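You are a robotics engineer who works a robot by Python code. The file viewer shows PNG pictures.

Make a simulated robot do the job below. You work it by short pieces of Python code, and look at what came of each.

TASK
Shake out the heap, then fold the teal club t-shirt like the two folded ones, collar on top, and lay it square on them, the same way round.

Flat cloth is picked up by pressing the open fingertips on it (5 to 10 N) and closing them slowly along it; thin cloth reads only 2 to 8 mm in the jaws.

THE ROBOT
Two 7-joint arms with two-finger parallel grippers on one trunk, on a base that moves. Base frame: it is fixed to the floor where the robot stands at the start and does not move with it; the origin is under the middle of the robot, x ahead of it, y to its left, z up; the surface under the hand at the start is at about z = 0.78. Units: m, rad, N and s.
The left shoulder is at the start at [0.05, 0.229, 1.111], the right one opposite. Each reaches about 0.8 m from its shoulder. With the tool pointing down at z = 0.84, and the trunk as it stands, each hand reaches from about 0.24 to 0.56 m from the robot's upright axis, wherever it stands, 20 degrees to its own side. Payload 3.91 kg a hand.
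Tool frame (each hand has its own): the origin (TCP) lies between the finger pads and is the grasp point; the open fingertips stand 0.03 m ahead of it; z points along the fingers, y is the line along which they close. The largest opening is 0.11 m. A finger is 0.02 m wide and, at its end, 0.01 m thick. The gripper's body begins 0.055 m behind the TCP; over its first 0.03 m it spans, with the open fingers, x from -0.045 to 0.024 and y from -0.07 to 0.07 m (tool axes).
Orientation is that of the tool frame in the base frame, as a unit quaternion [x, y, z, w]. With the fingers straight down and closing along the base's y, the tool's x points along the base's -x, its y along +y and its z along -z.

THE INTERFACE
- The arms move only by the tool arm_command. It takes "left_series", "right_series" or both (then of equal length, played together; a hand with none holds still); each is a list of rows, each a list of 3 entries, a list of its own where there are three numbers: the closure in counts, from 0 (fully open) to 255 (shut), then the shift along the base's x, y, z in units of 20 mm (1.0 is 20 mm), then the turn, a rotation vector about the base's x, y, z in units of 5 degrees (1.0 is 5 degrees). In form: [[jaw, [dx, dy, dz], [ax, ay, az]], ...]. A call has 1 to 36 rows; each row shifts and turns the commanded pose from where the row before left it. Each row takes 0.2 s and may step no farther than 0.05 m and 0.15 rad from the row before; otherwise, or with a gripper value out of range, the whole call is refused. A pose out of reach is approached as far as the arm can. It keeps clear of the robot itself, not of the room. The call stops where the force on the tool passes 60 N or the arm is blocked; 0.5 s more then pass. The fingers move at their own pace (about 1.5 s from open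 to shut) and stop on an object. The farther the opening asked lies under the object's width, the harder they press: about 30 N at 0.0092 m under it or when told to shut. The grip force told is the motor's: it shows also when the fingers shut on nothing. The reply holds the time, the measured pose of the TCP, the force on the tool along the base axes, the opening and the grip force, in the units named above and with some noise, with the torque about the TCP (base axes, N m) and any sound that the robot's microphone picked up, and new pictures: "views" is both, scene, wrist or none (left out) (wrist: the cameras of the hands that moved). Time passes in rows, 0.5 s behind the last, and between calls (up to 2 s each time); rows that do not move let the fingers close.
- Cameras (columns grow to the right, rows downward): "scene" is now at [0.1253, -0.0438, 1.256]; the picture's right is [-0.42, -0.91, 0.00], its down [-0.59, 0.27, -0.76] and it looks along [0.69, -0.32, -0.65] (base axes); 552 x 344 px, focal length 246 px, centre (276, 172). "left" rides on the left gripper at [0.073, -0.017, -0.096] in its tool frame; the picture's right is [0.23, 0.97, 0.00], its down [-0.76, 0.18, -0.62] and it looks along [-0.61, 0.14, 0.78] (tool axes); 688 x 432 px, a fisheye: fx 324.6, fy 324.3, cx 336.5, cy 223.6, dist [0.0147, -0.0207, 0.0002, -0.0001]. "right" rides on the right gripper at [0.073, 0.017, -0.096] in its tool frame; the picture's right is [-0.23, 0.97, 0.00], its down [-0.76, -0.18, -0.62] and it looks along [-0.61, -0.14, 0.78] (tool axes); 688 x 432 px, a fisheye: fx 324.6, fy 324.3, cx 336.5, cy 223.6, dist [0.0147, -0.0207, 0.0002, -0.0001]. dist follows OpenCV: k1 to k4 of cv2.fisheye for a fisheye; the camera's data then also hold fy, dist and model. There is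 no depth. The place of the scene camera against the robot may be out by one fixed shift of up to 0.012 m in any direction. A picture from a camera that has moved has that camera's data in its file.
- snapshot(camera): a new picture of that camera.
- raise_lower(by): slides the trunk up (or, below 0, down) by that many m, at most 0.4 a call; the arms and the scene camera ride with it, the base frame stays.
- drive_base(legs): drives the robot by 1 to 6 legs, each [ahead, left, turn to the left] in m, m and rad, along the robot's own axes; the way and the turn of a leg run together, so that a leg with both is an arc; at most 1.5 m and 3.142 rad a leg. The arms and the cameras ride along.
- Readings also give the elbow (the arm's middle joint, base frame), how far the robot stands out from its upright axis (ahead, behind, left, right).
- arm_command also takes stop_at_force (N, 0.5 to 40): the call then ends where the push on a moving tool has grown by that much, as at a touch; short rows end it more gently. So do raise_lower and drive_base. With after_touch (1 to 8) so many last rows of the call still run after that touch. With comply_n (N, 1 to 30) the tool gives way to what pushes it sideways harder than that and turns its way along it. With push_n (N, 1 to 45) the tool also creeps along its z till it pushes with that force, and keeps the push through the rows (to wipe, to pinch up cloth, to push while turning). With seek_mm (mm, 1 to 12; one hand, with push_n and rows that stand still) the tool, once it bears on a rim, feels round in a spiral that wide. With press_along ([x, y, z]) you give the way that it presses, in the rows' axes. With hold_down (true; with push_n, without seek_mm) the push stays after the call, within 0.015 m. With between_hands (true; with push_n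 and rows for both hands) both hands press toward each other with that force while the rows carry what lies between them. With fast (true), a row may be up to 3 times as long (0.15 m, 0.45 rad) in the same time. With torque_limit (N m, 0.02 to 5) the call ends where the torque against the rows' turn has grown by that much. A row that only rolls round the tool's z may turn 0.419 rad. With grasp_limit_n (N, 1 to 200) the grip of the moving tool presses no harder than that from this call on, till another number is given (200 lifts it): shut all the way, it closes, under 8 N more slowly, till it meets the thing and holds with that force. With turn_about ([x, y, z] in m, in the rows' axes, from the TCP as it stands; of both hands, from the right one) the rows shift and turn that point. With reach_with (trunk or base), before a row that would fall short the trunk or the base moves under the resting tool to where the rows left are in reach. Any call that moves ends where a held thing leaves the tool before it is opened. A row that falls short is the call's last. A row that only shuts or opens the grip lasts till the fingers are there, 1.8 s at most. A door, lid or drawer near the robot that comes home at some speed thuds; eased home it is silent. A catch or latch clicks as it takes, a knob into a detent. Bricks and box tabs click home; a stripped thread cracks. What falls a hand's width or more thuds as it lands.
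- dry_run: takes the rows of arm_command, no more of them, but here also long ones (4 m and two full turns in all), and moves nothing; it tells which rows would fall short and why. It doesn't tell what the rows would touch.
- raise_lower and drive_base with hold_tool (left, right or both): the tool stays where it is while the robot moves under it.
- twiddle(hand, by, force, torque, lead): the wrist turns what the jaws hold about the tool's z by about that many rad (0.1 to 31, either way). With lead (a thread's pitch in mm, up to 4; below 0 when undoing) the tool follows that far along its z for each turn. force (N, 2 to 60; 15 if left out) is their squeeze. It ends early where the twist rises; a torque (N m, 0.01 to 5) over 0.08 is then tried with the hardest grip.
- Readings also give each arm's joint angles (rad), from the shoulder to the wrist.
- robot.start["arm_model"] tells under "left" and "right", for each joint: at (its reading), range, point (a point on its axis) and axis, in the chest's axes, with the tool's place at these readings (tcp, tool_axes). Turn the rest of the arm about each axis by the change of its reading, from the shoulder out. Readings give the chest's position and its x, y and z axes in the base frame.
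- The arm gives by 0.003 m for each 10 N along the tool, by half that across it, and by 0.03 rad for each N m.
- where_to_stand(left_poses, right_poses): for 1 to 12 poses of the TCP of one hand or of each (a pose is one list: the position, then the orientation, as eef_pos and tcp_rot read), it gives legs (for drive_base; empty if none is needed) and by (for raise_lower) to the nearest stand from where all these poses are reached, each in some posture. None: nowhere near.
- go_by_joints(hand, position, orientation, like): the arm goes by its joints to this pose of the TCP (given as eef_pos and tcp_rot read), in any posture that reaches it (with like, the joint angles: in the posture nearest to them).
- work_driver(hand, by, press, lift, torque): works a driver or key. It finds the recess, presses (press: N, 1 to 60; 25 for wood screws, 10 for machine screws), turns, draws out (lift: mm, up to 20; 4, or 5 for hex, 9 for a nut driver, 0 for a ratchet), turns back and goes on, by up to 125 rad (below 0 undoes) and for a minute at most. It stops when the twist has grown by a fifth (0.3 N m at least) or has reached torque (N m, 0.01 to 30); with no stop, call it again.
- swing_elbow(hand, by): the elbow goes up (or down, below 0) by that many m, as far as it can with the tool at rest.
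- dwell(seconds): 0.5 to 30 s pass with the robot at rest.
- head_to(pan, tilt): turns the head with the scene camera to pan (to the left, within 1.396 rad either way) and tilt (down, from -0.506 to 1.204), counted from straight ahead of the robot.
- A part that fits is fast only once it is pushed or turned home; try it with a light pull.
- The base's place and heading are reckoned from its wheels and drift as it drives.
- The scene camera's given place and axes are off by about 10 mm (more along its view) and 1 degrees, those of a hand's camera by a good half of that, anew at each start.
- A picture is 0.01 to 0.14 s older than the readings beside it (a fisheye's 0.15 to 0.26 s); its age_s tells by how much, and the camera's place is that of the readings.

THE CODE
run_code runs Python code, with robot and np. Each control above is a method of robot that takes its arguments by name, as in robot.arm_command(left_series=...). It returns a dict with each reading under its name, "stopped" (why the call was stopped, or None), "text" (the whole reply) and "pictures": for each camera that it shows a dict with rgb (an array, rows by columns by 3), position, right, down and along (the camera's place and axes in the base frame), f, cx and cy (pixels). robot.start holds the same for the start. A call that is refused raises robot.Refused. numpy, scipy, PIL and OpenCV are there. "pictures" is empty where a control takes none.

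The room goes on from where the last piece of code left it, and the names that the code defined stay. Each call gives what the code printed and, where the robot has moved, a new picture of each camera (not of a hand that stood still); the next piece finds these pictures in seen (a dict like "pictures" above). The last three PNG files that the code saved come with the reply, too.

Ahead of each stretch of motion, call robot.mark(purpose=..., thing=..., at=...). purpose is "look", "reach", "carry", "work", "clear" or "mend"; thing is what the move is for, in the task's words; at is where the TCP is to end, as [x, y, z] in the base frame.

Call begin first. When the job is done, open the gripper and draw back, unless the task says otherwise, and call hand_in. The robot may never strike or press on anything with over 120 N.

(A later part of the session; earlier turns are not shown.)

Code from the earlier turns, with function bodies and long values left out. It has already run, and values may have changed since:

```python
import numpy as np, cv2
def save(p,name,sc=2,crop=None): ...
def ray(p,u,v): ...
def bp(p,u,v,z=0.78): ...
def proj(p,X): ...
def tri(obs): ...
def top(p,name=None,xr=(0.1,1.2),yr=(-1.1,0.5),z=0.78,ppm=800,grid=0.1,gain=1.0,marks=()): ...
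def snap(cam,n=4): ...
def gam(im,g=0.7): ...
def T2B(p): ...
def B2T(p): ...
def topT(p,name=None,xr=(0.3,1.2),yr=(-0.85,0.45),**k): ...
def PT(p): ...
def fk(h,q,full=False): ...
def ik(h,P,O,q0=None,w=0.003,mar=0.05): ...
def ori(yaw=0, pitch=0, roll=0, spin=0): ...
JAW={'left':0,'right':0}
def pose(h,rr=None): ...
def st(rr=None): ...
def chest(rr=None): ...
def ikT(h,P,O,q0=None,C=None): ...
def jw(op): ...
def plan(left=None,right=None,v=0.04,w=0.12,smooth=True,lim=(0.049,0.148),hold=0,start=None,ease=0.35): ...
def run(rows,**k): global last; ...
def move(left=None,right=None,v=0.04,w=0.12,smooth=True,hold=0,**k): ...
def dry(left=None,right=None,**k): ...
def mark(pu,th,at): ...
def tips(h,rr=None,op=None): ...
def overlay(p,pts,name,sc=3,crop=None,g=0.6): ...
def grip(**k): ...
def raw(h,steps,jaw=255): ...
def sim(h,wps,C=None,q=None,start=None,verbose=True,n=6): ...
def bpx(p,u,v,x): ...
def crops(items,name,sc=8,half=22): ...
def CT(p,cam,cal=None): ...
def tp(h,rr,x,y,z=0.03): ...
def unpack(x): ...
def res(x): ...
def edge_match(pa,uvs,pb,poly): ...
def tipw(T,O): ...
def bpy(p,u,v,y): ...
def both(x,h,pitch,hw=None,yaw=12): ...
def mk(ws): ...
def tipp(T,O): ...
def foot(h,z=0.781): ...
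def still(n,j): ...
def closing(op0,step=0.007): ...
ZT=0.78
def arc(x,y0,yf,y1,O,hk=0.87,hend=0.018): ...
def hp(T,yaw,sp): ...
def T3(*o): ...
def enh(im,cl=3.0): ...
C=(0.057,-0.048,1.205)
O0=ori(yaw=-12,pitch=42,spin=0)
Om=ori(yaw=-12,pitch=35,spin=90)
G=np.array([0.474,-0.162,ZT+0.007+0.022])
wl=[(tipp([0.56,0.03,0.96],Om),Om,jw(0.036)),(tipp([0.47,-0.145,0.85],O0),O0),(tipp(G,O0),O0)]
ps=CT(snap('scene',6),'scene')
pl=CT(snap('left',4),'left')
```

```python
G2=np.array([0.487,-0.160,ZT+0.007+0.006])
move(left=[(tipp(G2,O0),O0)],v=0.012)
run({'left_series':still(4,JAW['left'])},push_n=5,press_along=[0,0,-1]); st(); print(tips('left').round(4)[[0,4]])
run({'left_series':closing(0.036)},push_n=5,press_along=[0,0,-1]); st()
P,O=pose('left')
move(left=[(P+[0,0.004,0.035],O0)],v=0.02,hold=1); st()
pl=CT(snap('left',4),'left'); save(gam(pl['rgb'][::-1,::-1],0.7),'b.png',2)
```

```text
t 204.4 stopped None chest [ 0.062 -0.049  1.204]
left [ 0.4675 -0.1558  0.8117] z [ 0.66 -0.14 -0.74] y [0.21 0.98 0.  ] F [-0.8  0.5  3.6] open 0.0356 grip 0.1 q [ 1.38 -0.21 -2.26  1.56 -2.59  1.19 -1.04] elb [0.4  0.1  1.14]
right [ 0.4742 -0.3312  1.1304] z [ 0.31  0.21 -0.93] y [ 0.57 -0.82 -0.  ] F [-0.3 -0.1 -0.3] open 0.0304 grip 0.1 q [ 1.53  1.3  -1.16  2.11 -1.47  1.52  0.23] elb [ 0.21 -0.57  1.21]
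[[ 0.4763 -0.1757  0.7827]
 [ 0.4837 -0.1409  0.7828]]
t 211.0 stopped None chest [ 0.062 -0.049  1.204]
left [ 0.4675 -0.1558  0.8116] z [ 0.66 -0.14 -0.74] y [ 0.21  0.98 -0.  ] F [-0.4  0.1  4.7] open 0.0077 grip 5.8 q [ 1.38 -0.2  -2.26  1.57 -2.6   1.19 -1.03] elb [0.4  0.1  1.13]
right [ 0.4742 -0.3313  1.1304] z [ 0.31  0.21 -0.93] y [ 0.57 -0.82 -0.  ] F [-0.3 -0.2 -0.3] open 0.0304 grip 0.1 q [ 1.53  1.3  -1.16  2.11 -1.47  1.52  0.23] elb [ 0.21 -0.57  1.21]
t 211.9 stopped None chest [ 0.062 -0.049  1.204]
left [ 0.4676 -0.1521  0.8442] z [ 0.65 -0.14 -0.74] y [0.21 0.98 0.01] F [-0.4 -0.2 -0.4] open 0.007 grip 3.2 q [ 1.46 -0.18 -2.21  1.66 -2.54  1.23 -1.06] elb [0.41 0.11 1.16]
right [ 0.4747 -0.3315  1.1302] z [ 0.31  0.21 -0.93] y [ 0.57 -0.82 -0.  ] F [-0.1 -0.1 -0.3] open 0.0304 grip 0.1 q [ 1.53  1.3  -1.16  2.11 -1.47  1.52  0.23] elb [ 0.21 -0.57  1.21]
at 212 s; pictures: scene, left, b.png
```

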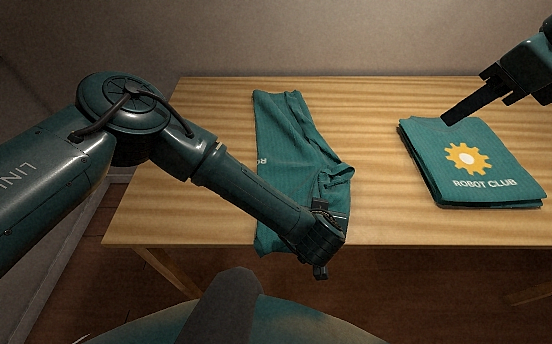

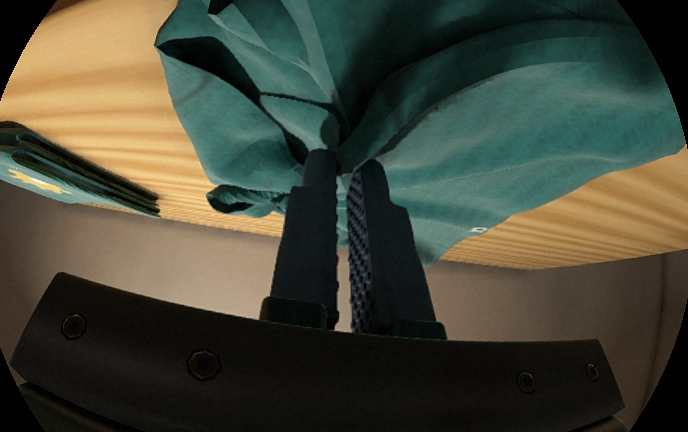

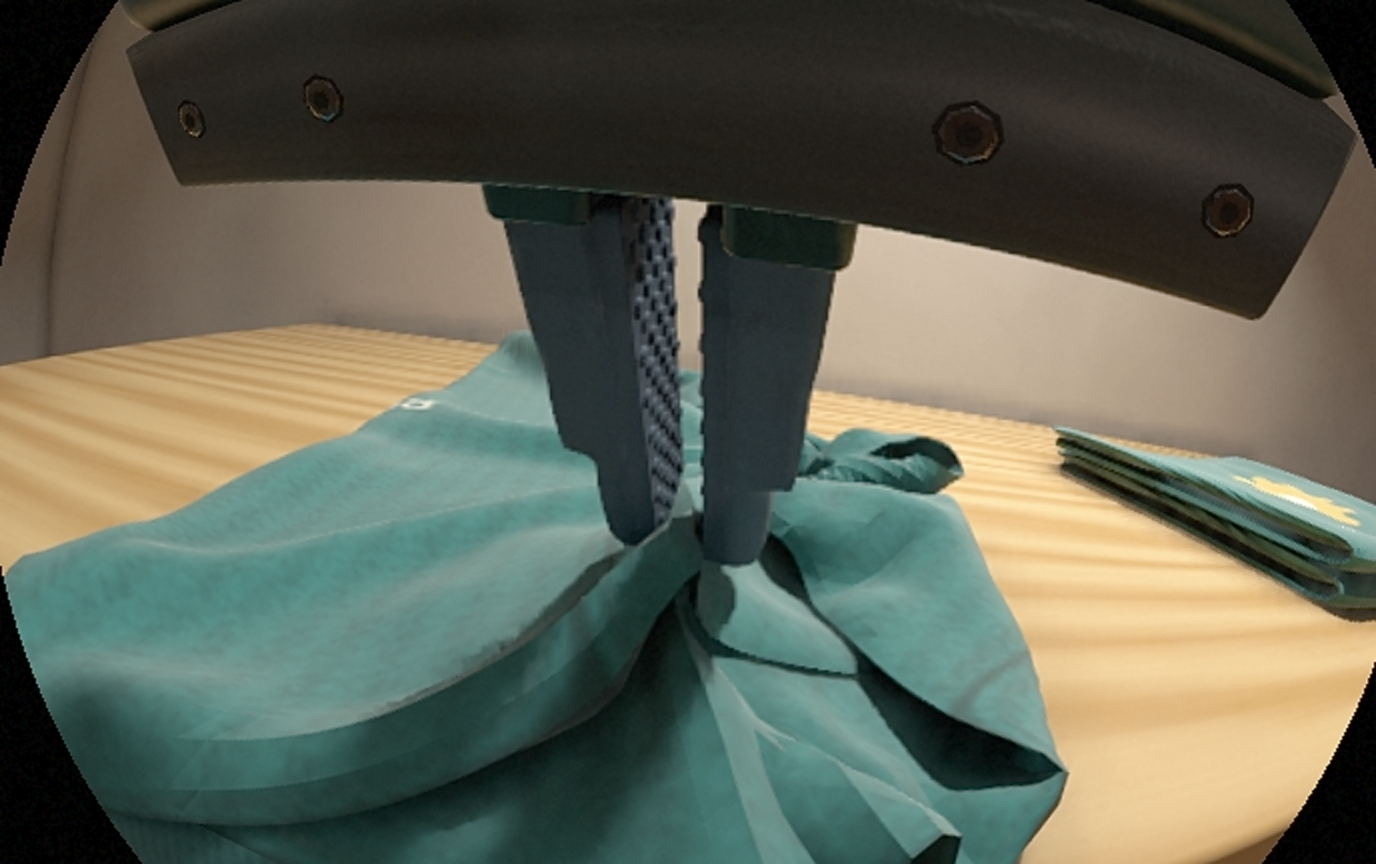

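```python
O1=ori(yaw=-20,pitch=42,spin=10)
mark('mend','left sleeve of the teal club t-shirt',tipp([0.50,-0.06,0.93],O1))
move(left=[(tipp([0.49,-0.125,0.88],O0),O0),(tipp([0.50,-0.06,0.93],O1),O1)],v=0.025,hold=2); st()
ps=CT(snap('scene',6),'scene'); pl=CT(snap('left',4),'left'); pr=CT(snap('right',4),'right')
save(gam(ps['rgb'],0.7),'a.png',4,(180,70,430,290)); save(gam(pl['rgb'][::-1,::-1],0.7),'b.png',2); save(gam(pr['rgb'],0.7),'c.png',3,(60,0,480,260))
```

```text
STOP stopped in row 5 (left hand): the held thing left the tool; the commanded pose is now the measured one
t 213.5 stopped stopped in row 5 (left hand): the held thing left the tool; the commanded pose is now the measured one chest [ 0.062 -0.048  1.204]
left [ 0.4741 -0.091   0.9302] z [ 0.64 -0.18 -0.75] y [ 0.21  0.98 -0.05] F [-0.5  0.2 -0.3] open 0.0 grip 23.4 q [ 1.68  0.09 -2.12  2.   -2.49  1.23 -1.06] elb [0.42 0.19 1.23]
right [ 0.4745 -0.3309  1.1303] z [ 0.31  0.21 -0.93] y [ 0.57 -0.82 -0.  ] F [-0.3  0.2 -0.1] open 0.0304 grip 0.0 q [ 1.53  1.3  -1.16  2.11 -1.47  1.52  0.23] elb [ 0.21 -0.57  1.21]
at 214 s; pictures: scene, left, a.png, b.png, c.png
```

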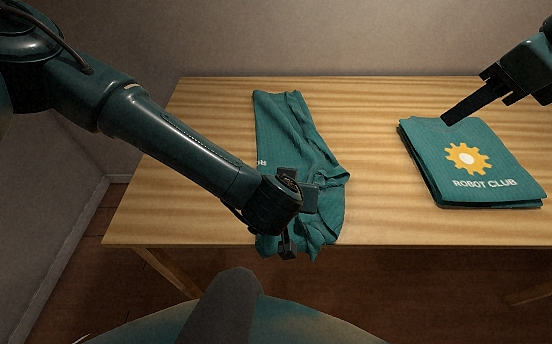

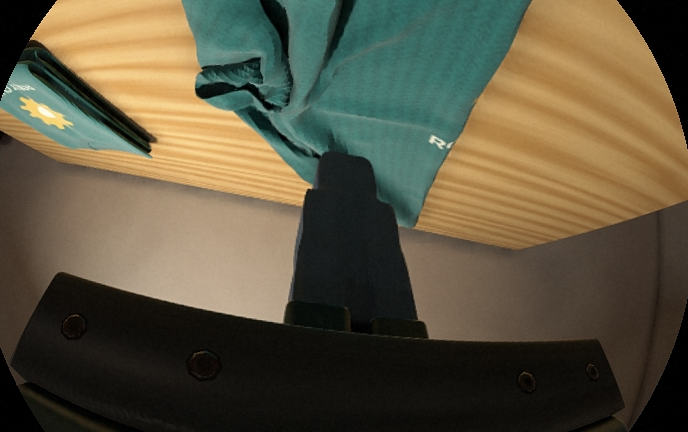

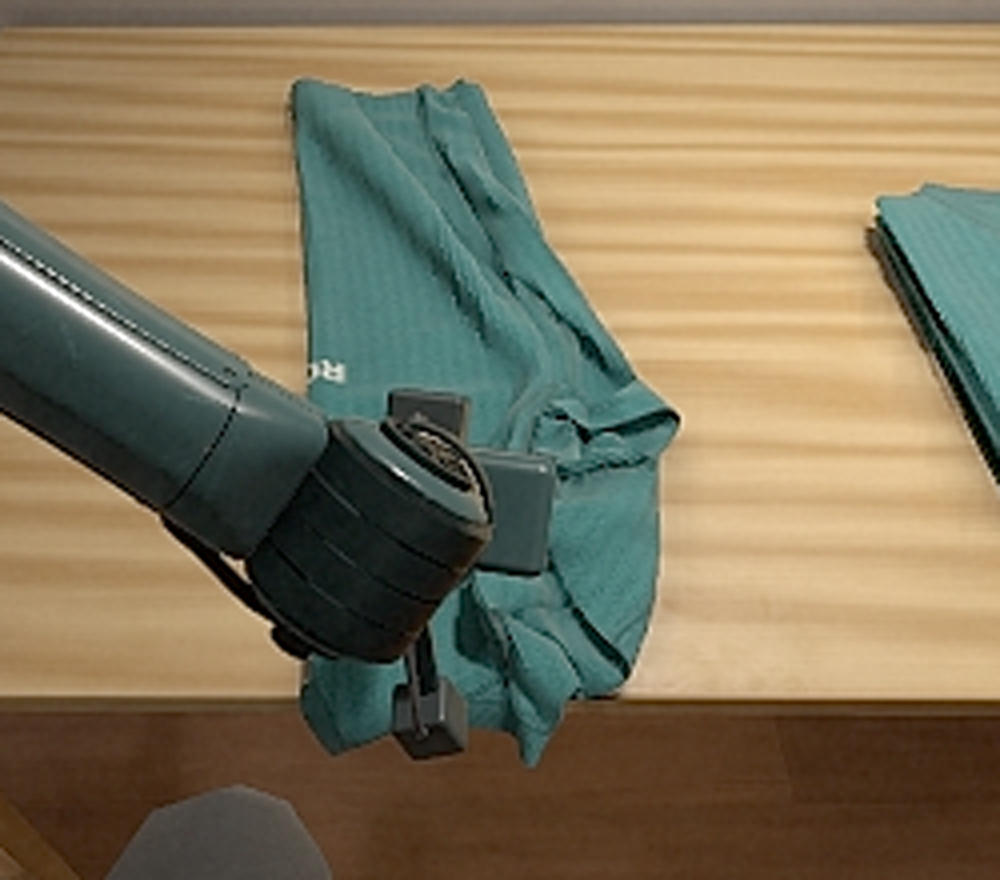

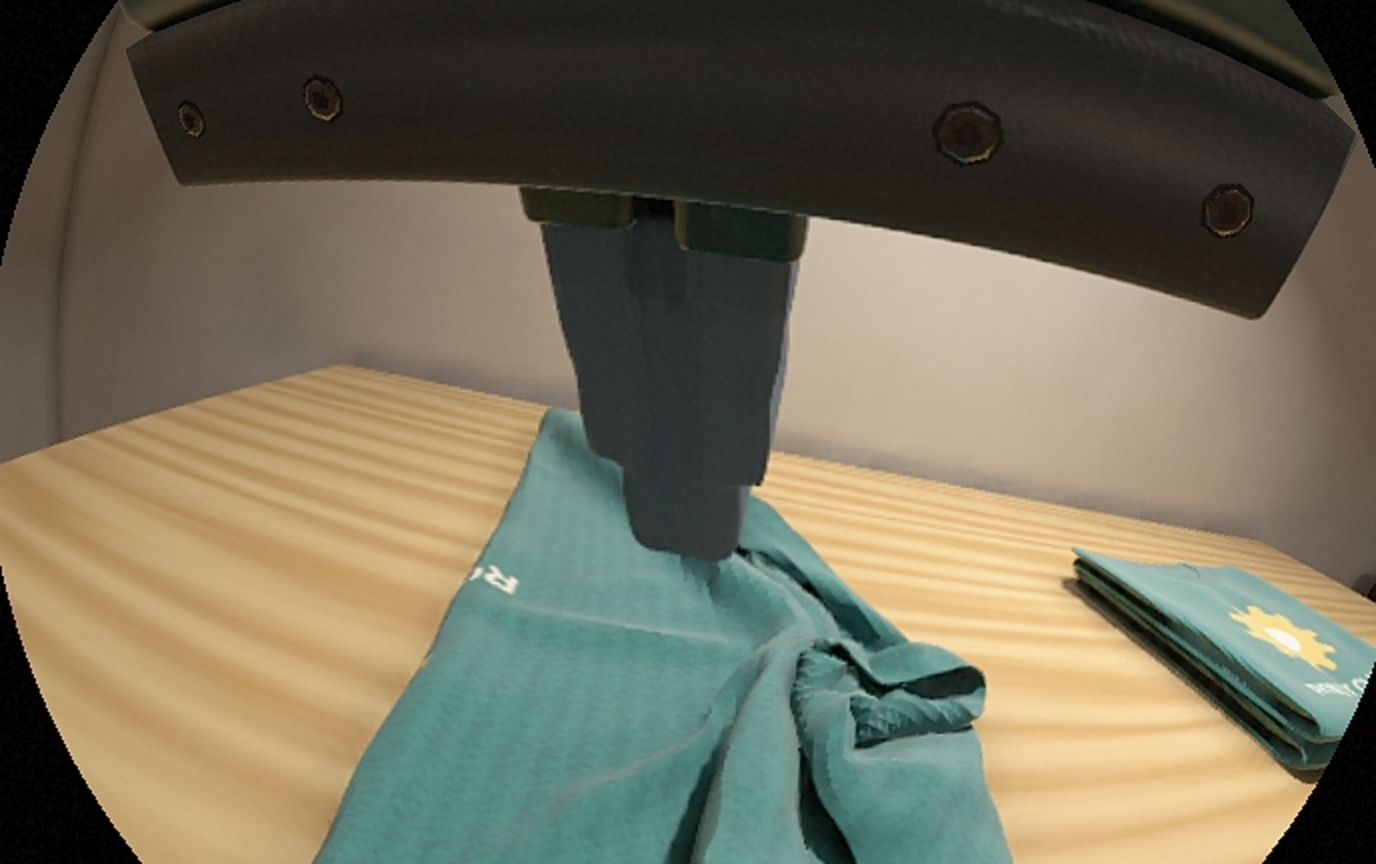

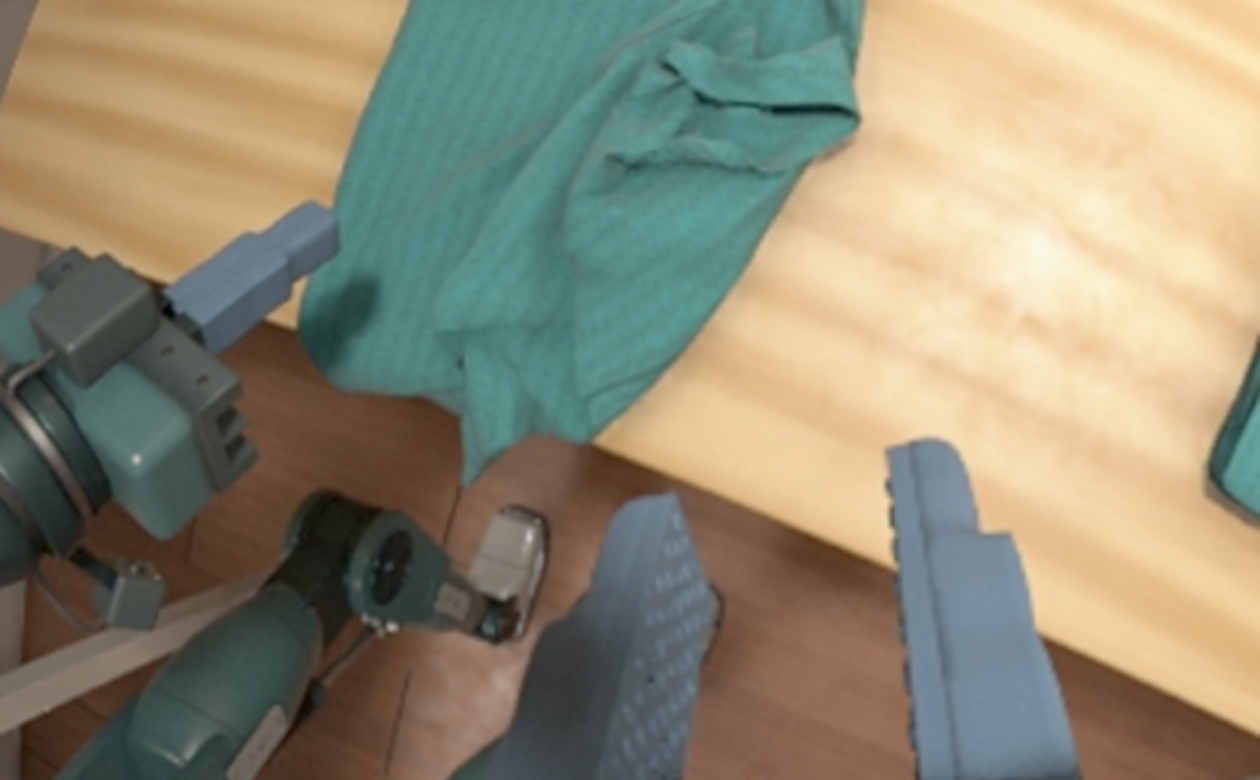

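```python
O1=ori(yaw=-12,pitch=42,spin=0)
G=[0.455,-0.125,0.855]
mark('mend','left sleeve of the teal club t-shirt',tipp(G,O1))
pl0=pl; pr0=pr
move(left=[(tipp(G,O1),O1,jw(0.04))],v=0.025,hold=1); st()
pl=CT(snap('left',4),'left'); pr=CT(snap('right',4),'right')
save(gam(pl['rgb'][::-1,::-1],0.7),'b.png',2)
top(dict(pr0,rgb=enh(pr0['rgb'],2)),'t51.png',xr=(0.33,0.72),yr=(-0.35,0.1),z=0.79,ppm=2000,grid=0.05)
```

```text
t 215.7 stopped None chest [ 0.062 -0.049  1.204]
left [ 0.436  -0.1214  0.877 ] z [ 0.66 -0.14 -0.74] y [ 0.2   0.98 -0.  ] F [-0.7  0.1  0.1] open 0.04 grip 0.1 q [ 1.53 -0.1  -2.18  1.9  -2.55  1.35 -0.97] elb [0.42 0.13 1.18]
right [ 0.4746 -0.3315  1.1301] z [ 0.31  0.21 -0.93] y [ 0.57 -0.82 -0.  ] F [-0.3  0.  -0.2] open 0.0304 grip 0.0 q [ 1.53  1.3  -1.16  2.11 -1.47  1.52  0.23] elb [ 0.21 -0.57  1.21]
at 216 s; pictures: scene, left, b.png, t51.png
```

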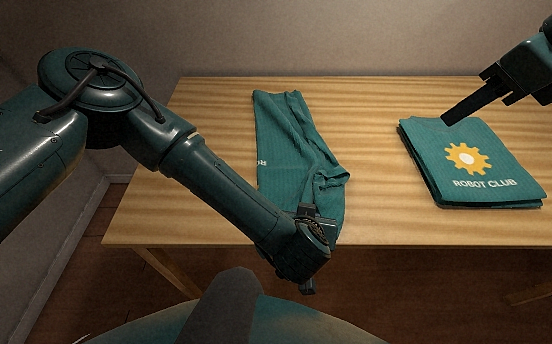

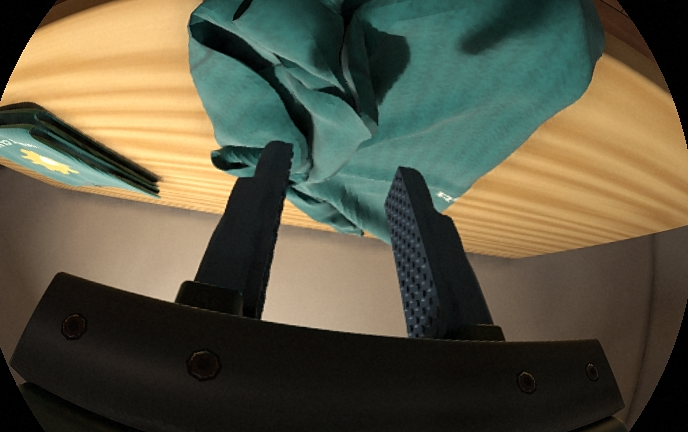

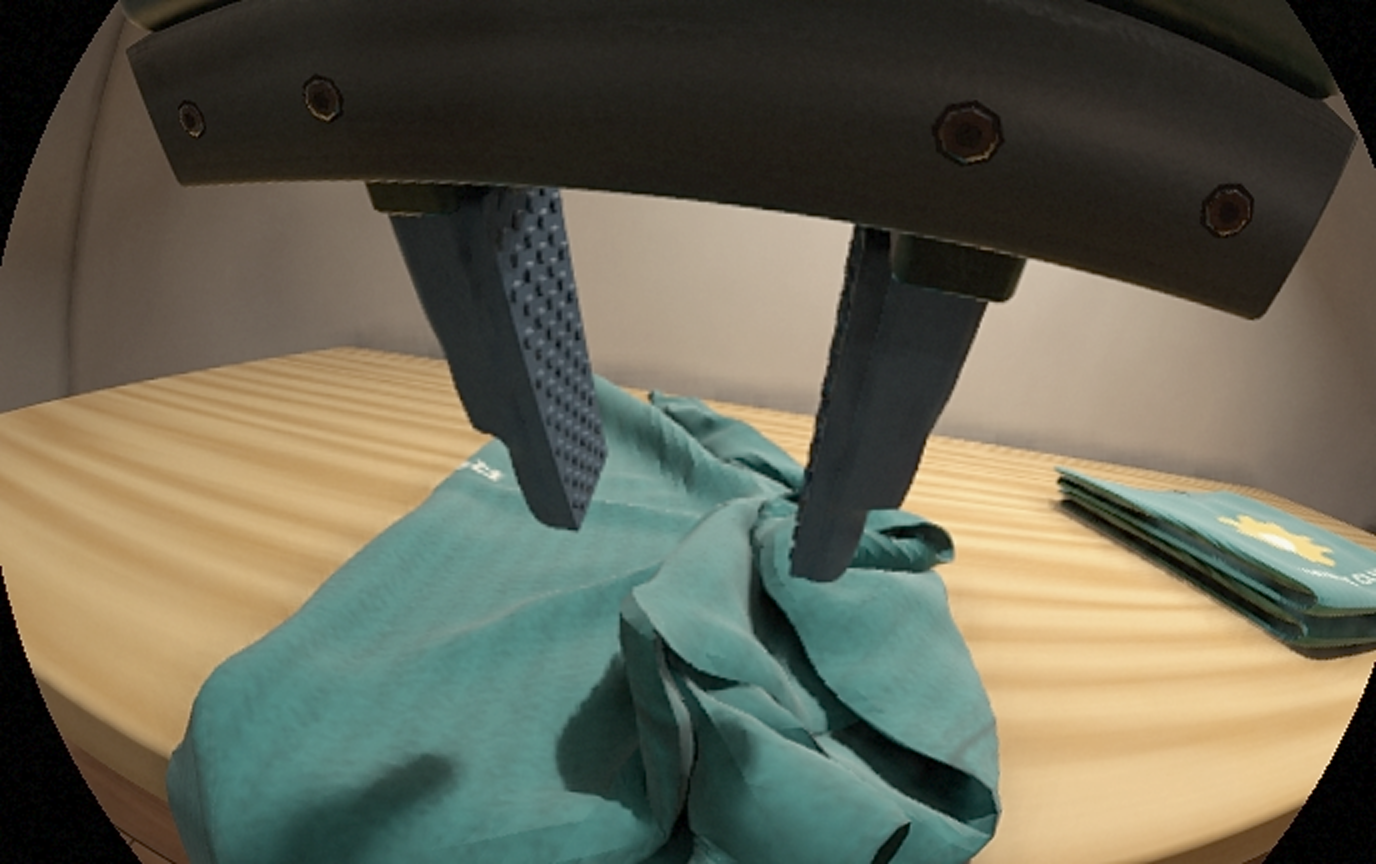

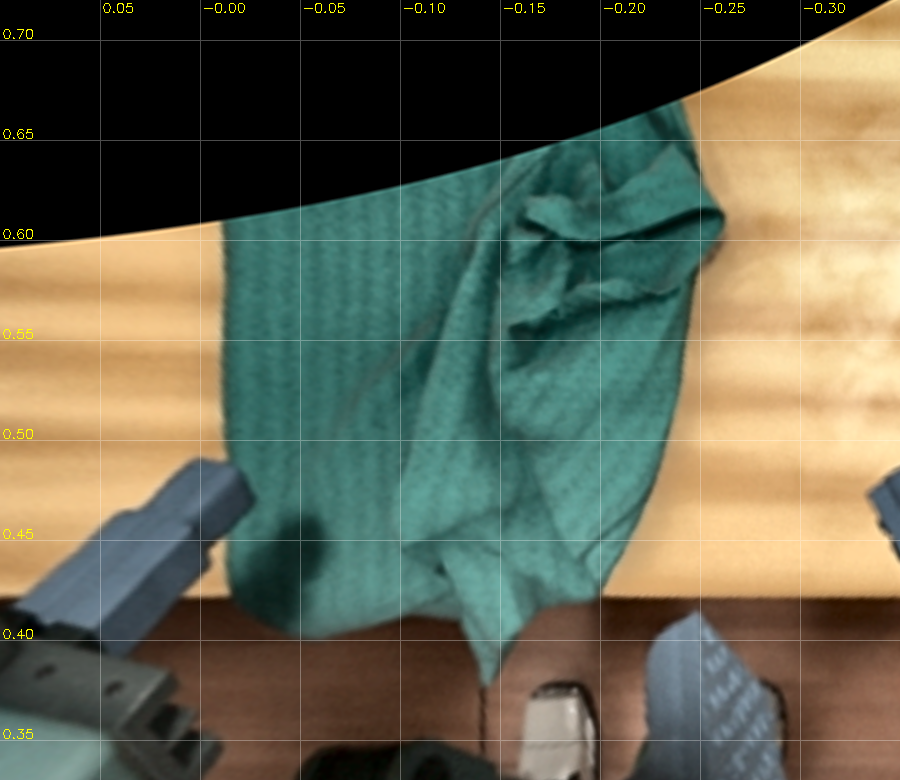

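```python
save(enh(pr0['rgb'][60:180,150:300],2),'a.png',7)
save(enh(gam(pl['rgb'],0.7)[0:200,240:440],2),'b.png',5)
ps0=ps
save(enh(gam(ps0['rgb'],0.7)[150:280,270:370],2),'c.png',7)
```

```text
at 216 s; pictures: a.png, b.png, c.png
```

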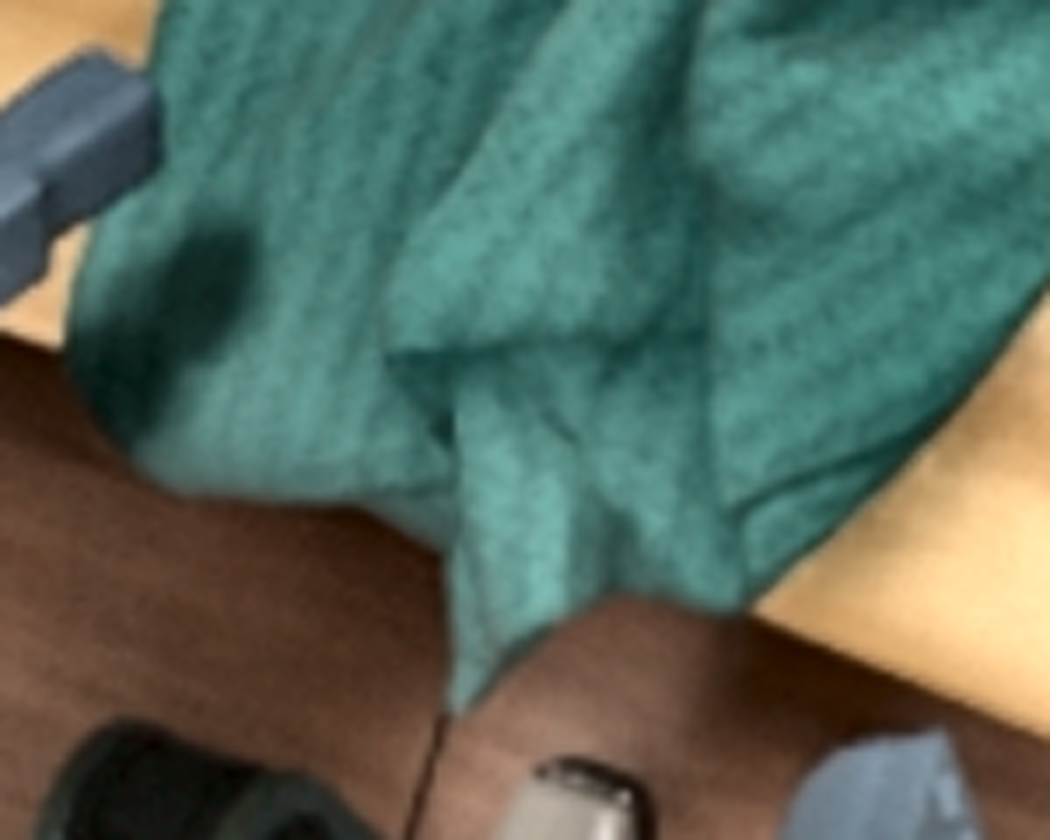

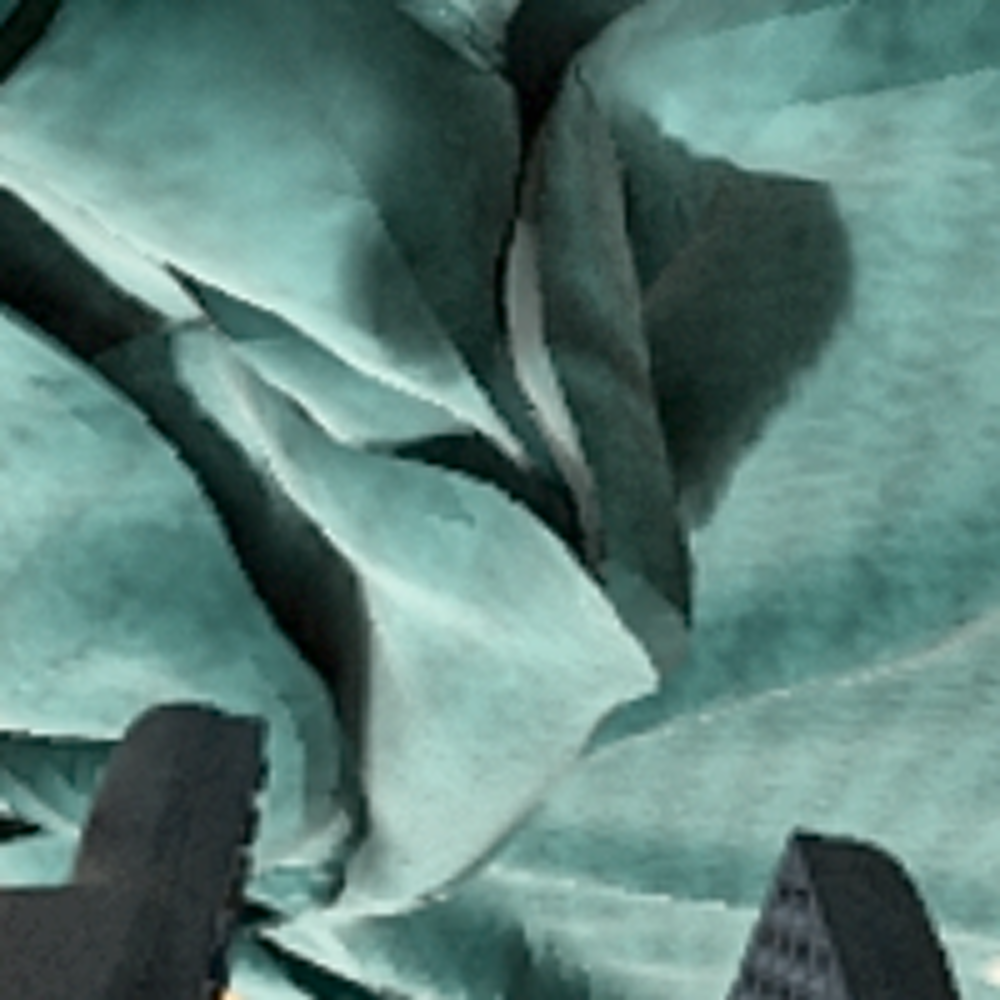

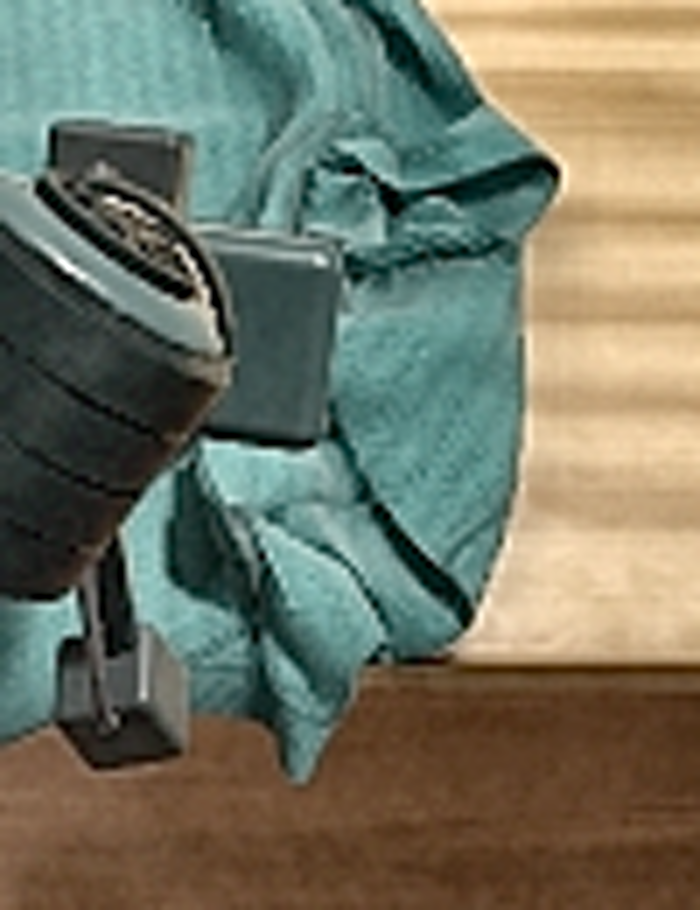

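```python
def px(u,v,sc,x0,y0): return (x0+(u+.5)/sc-.5, y0+(v+.5)/sc-.5)
print('sleeve peak',T3((pr0,*px(388,352,7,150,60)),(pl,*px(660,682,5,240,0))))
print('back peak',T3((pr0,*px(460,385,7,150,60)),(pl,*px(530,468,5,240,0)),(ps0,*px(245,517,7,270,150))))
print('sleeve edge r',T3((pr0,*px(545,345,7,150,60)),(pl,*px(360,445,5,240,0)),(ps0,*px(290,508,7,270,150))))
print('left base',bp(pl,*np.array(px(590,60,5,240,0)),z=0.79), bp(pl,*np.array(px(650,330,5,240,0)),z=0.788))
print('ridge far',T3((pr0,*px(560,10,7,150,60)),(pl,*px(470,860,5,240,0))))
```

```text
sleeve peak (array([ 0.4535, -0.1195,  0.8351]), array([0.0041, 0.0041]))
back peak (array([ 0.4509, -0.1292,  0.8182]), array([0.0045, 0.0018, 0.0036]))
sleeve edge r (array([ 0.4611, -0.1444,  0.8109]), array([0.0014, 0.0023, 0.003 ]))
left base [ 0.43198671 -0.12805024  0.79      ] [ 0.47137178 -0.12119867  0.788     ]
ridge far (array([ 0.5263, -0.1338,  0.8306]), array([0.0016, 0.0016]))
at 216 s; pictures: none, as the robot has not moved
```

```python
G=np.array([0.487,-0.127,0.820])
mark('mend','left sleeve of the teal club t-shirt',tipp(G,O1))
move(left=[(tipp(G,O1),O1)],v=0.02)
pl=CT(snap('left',2),'left'); save(gam(pl['rgb'][::-1,::-1],0.7),'a.png',2)
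grip(left=255); st()
pl=CT(snap('left',4),'left'); save(gam(pl['rgb'][::-1,::-1],0.7),'b.png',2)
```

```text
t 217.8 stopped None chest [ 0.062 -0.049  1.204]
left [ 0.4679 -0.1229  0.8419] z [ 0.65 -0.14 -0.75] y [0.21 0.98 0.  ] F [-0.6  0.  -0.1] open 0.0033 grip 30.4 q [ 1.48 -0.1  -2.24  1.74 -2.59  1.22 -1.02] elb [0.42 0.13 1.16]
right [ 0.4746 -0.3315  1.1301] z [ 0.31  0.21 -0.93] y [ 0.57 -0.82 -0.  ] F [-0.3  0.2 -0.2] open 0.0304 grip 0.0 q [ 1.53  1.3  -1.16  2.11 -1.47  1.52  0.23] elb [ 0.21 -0.57  1.21]
at 218 s; pictures: scene, left, a.png, b.png
```

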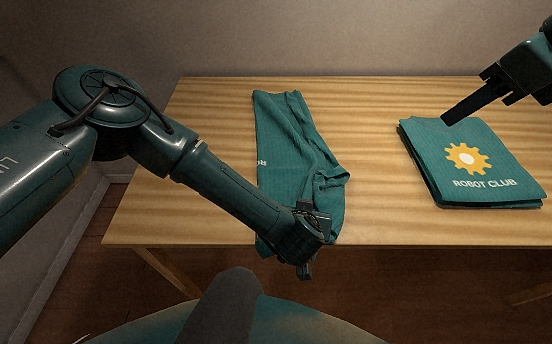

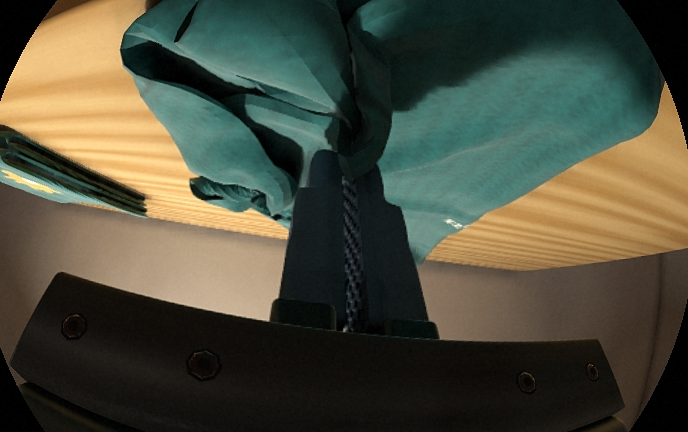

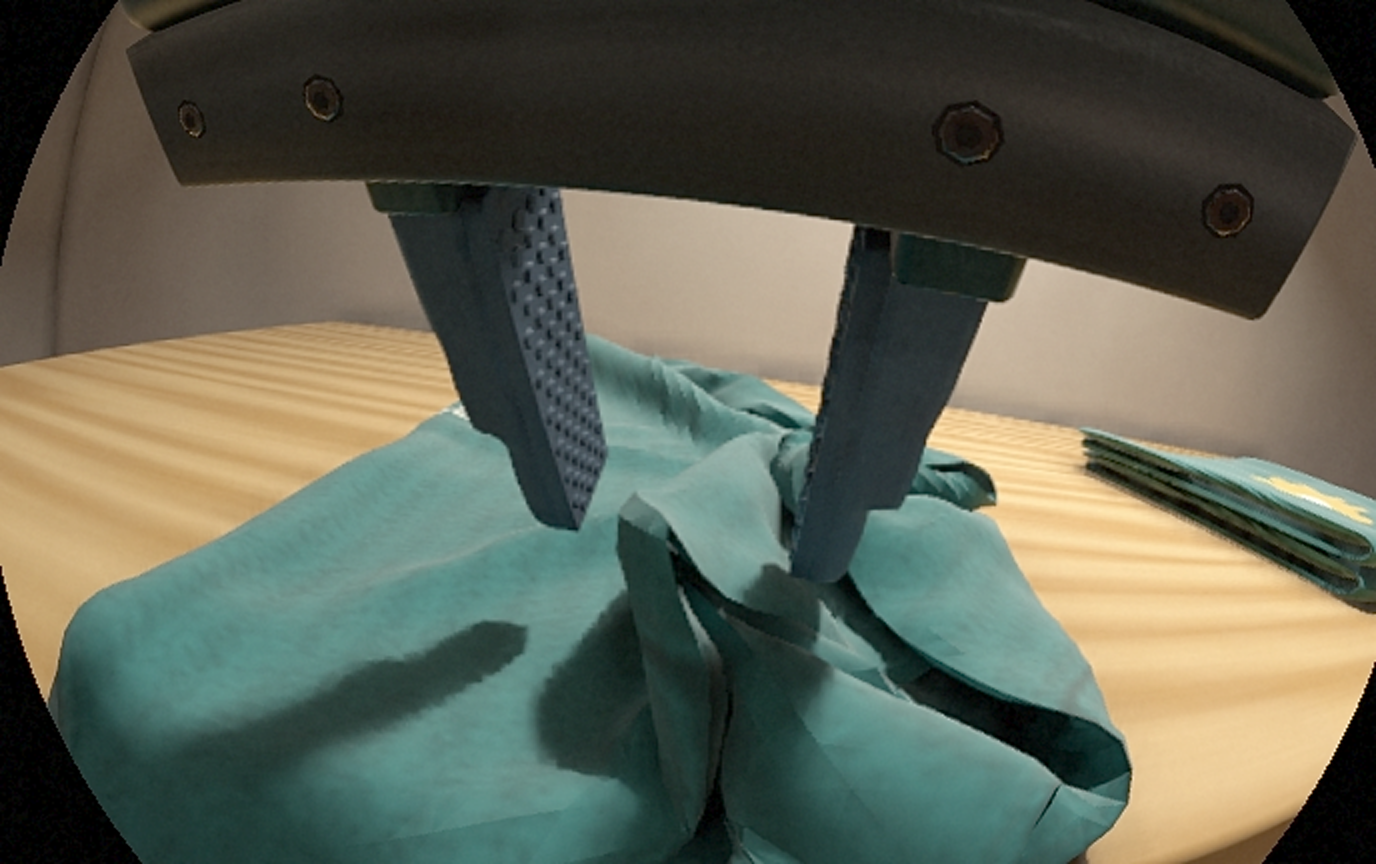

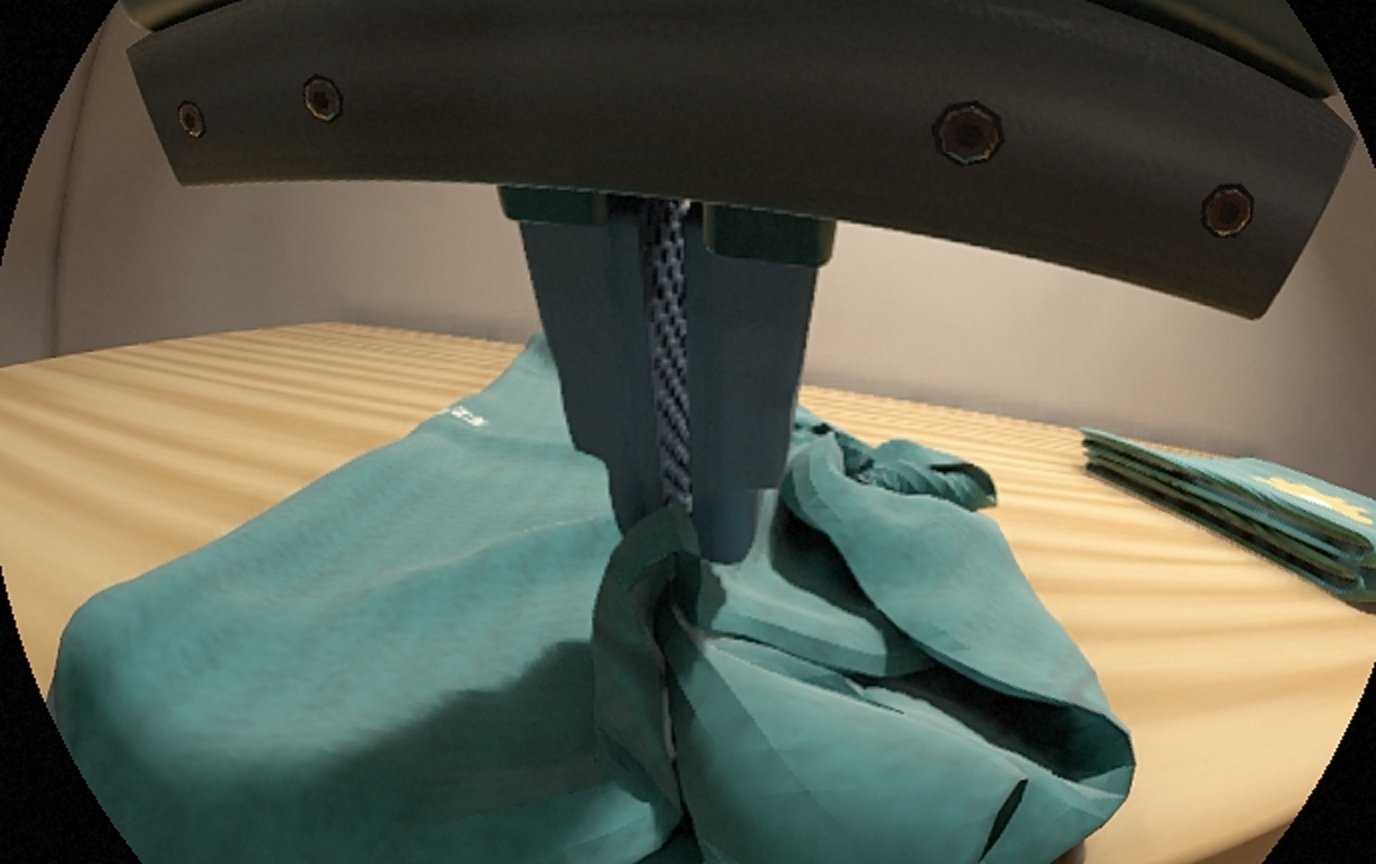

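```python
O2=ori(yaw=-20,pitch=42,spin=25)
mark('mend','left sleeve of the teal club t-shirt',tipp([0.51,-0.04,0.92],O2))
move(left=[(tipp([0.495,-0.10,0.875],O1),O1),(tipp([0.51,-0.04,0.92],O2),O2)],v=0.025,hold=1); st()
ps=CT(snap('scene',6),'scene'); pl=CT(snap('left',4),'left'); pr=CT(snap('right',4),'right')
save(gam(ps['rgb'],0.7),'a.png',4,(180,70,430,290)); save(gam(pl['rgb'][::-1,::-1],0.7),'b.png',2); save(gam(pr['rgb'],0.7),'c.png',3,(60,0,480,260))
```

```text
t 219.7 stopped None chest [ 0.062 -0.049  1.204]
left [ 0.4905 -0.0328  0.9425] z [ 0.63 -0.23 -0.74] y [ 0.01  0.96 -0.28] F [-0.3 -0.3 -0.5] open 0.0031 grip 29.8 q [ 1.67  0.36 -2.11  2.12 -2.58  1.14 -0.89] elb [0.41 0.27 1.22]
right [ 0.4747 -0.3316  1.13  ] z [ 0.31  0.21 -0.93] y [ 0.57 -0.82 -0.  ] F [-0.1 -0.  -0.4] open 0.0304 grip 0.0 q [ 1.53  1.3  -1.16  2.11 -1.47  1.52  0.23] elb [ 0.21 -0.57  1.21]
at 220 s; pictures: scene, left, a.png, b.png, c.png
```

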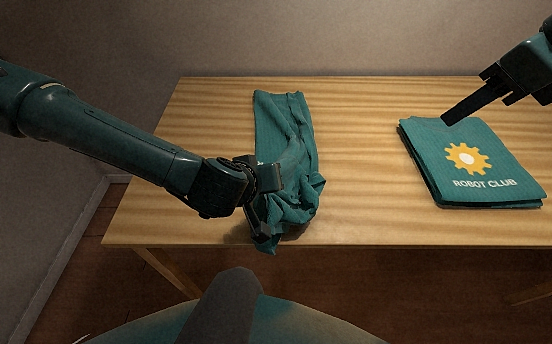

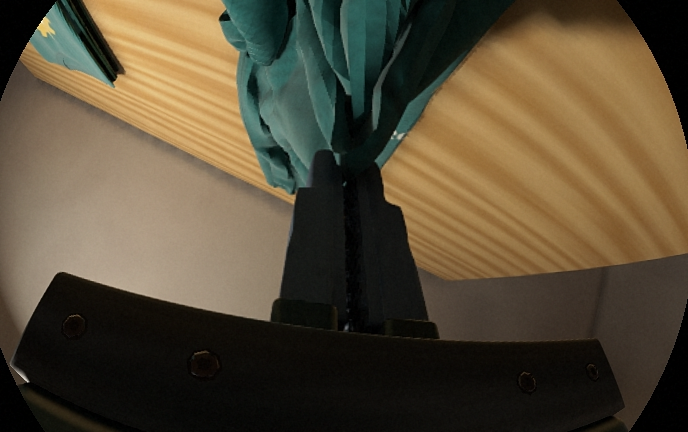

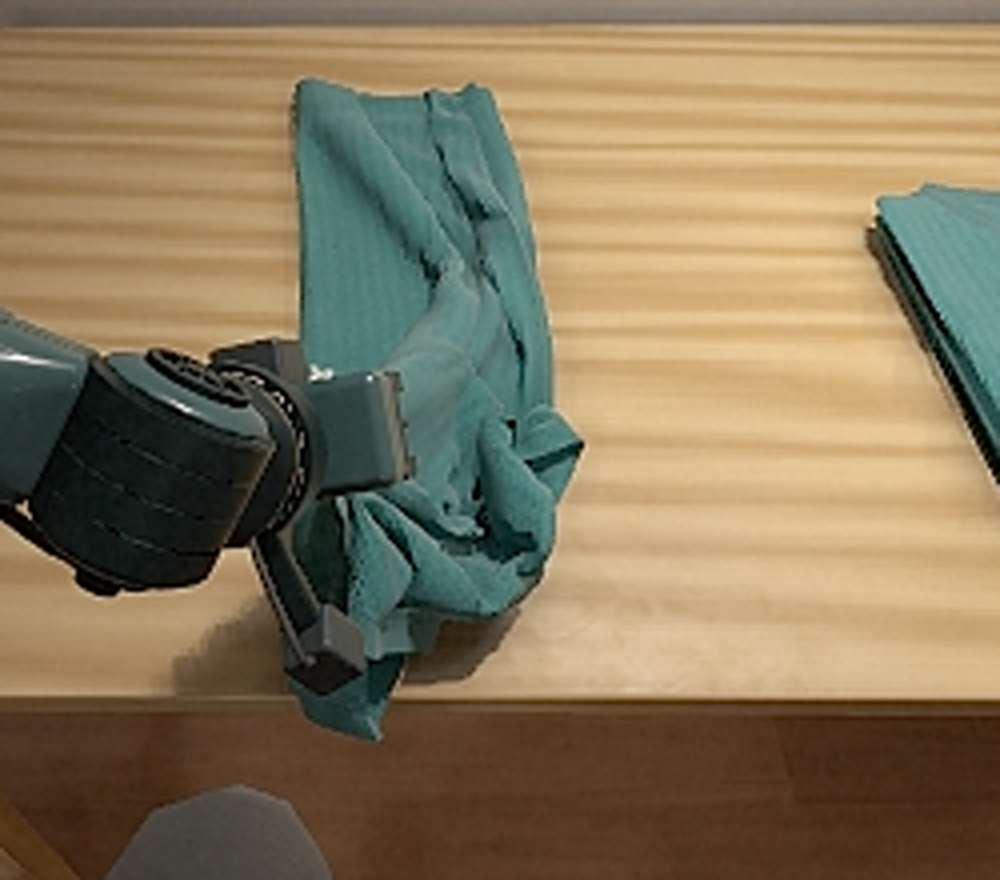

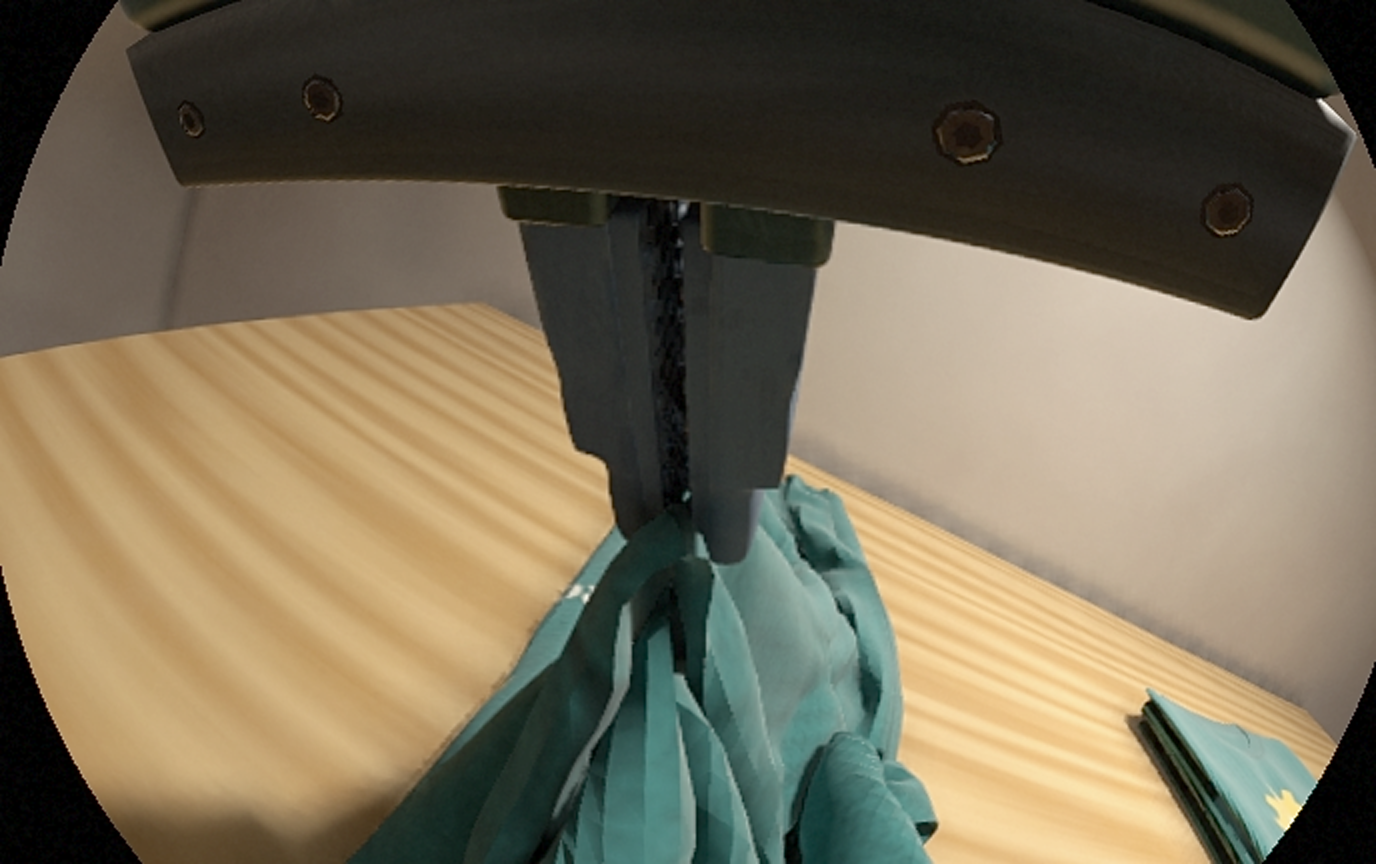

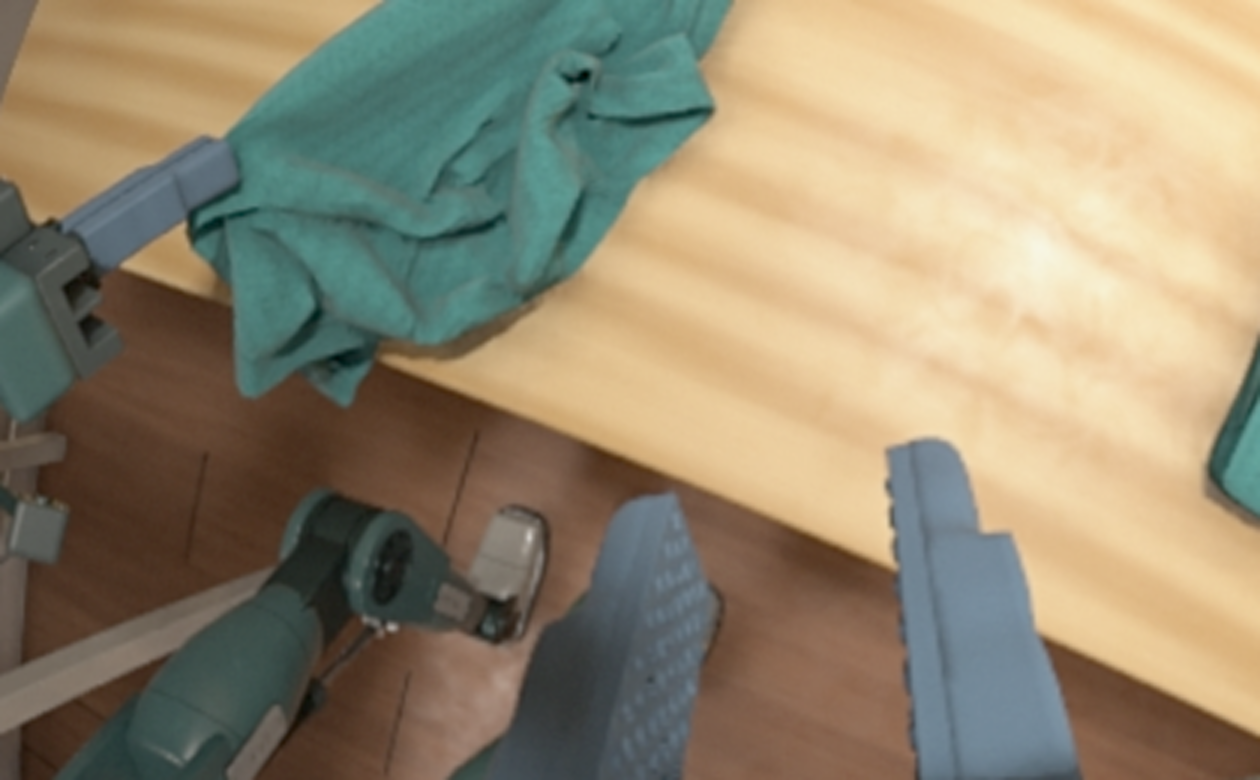

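```python
ps=CT(snap('scene',10),'scene'); pr=CT(snap('right',8),'right')
save(enh(pr['rgb'][0:150,110:310],2),'a.png',6)
save(enh(gam(ps['rgb'],0.7)[150:260,240:340],2),'b.png',9)
```

```text
at 220 s; pictures: a.png, b.png
```

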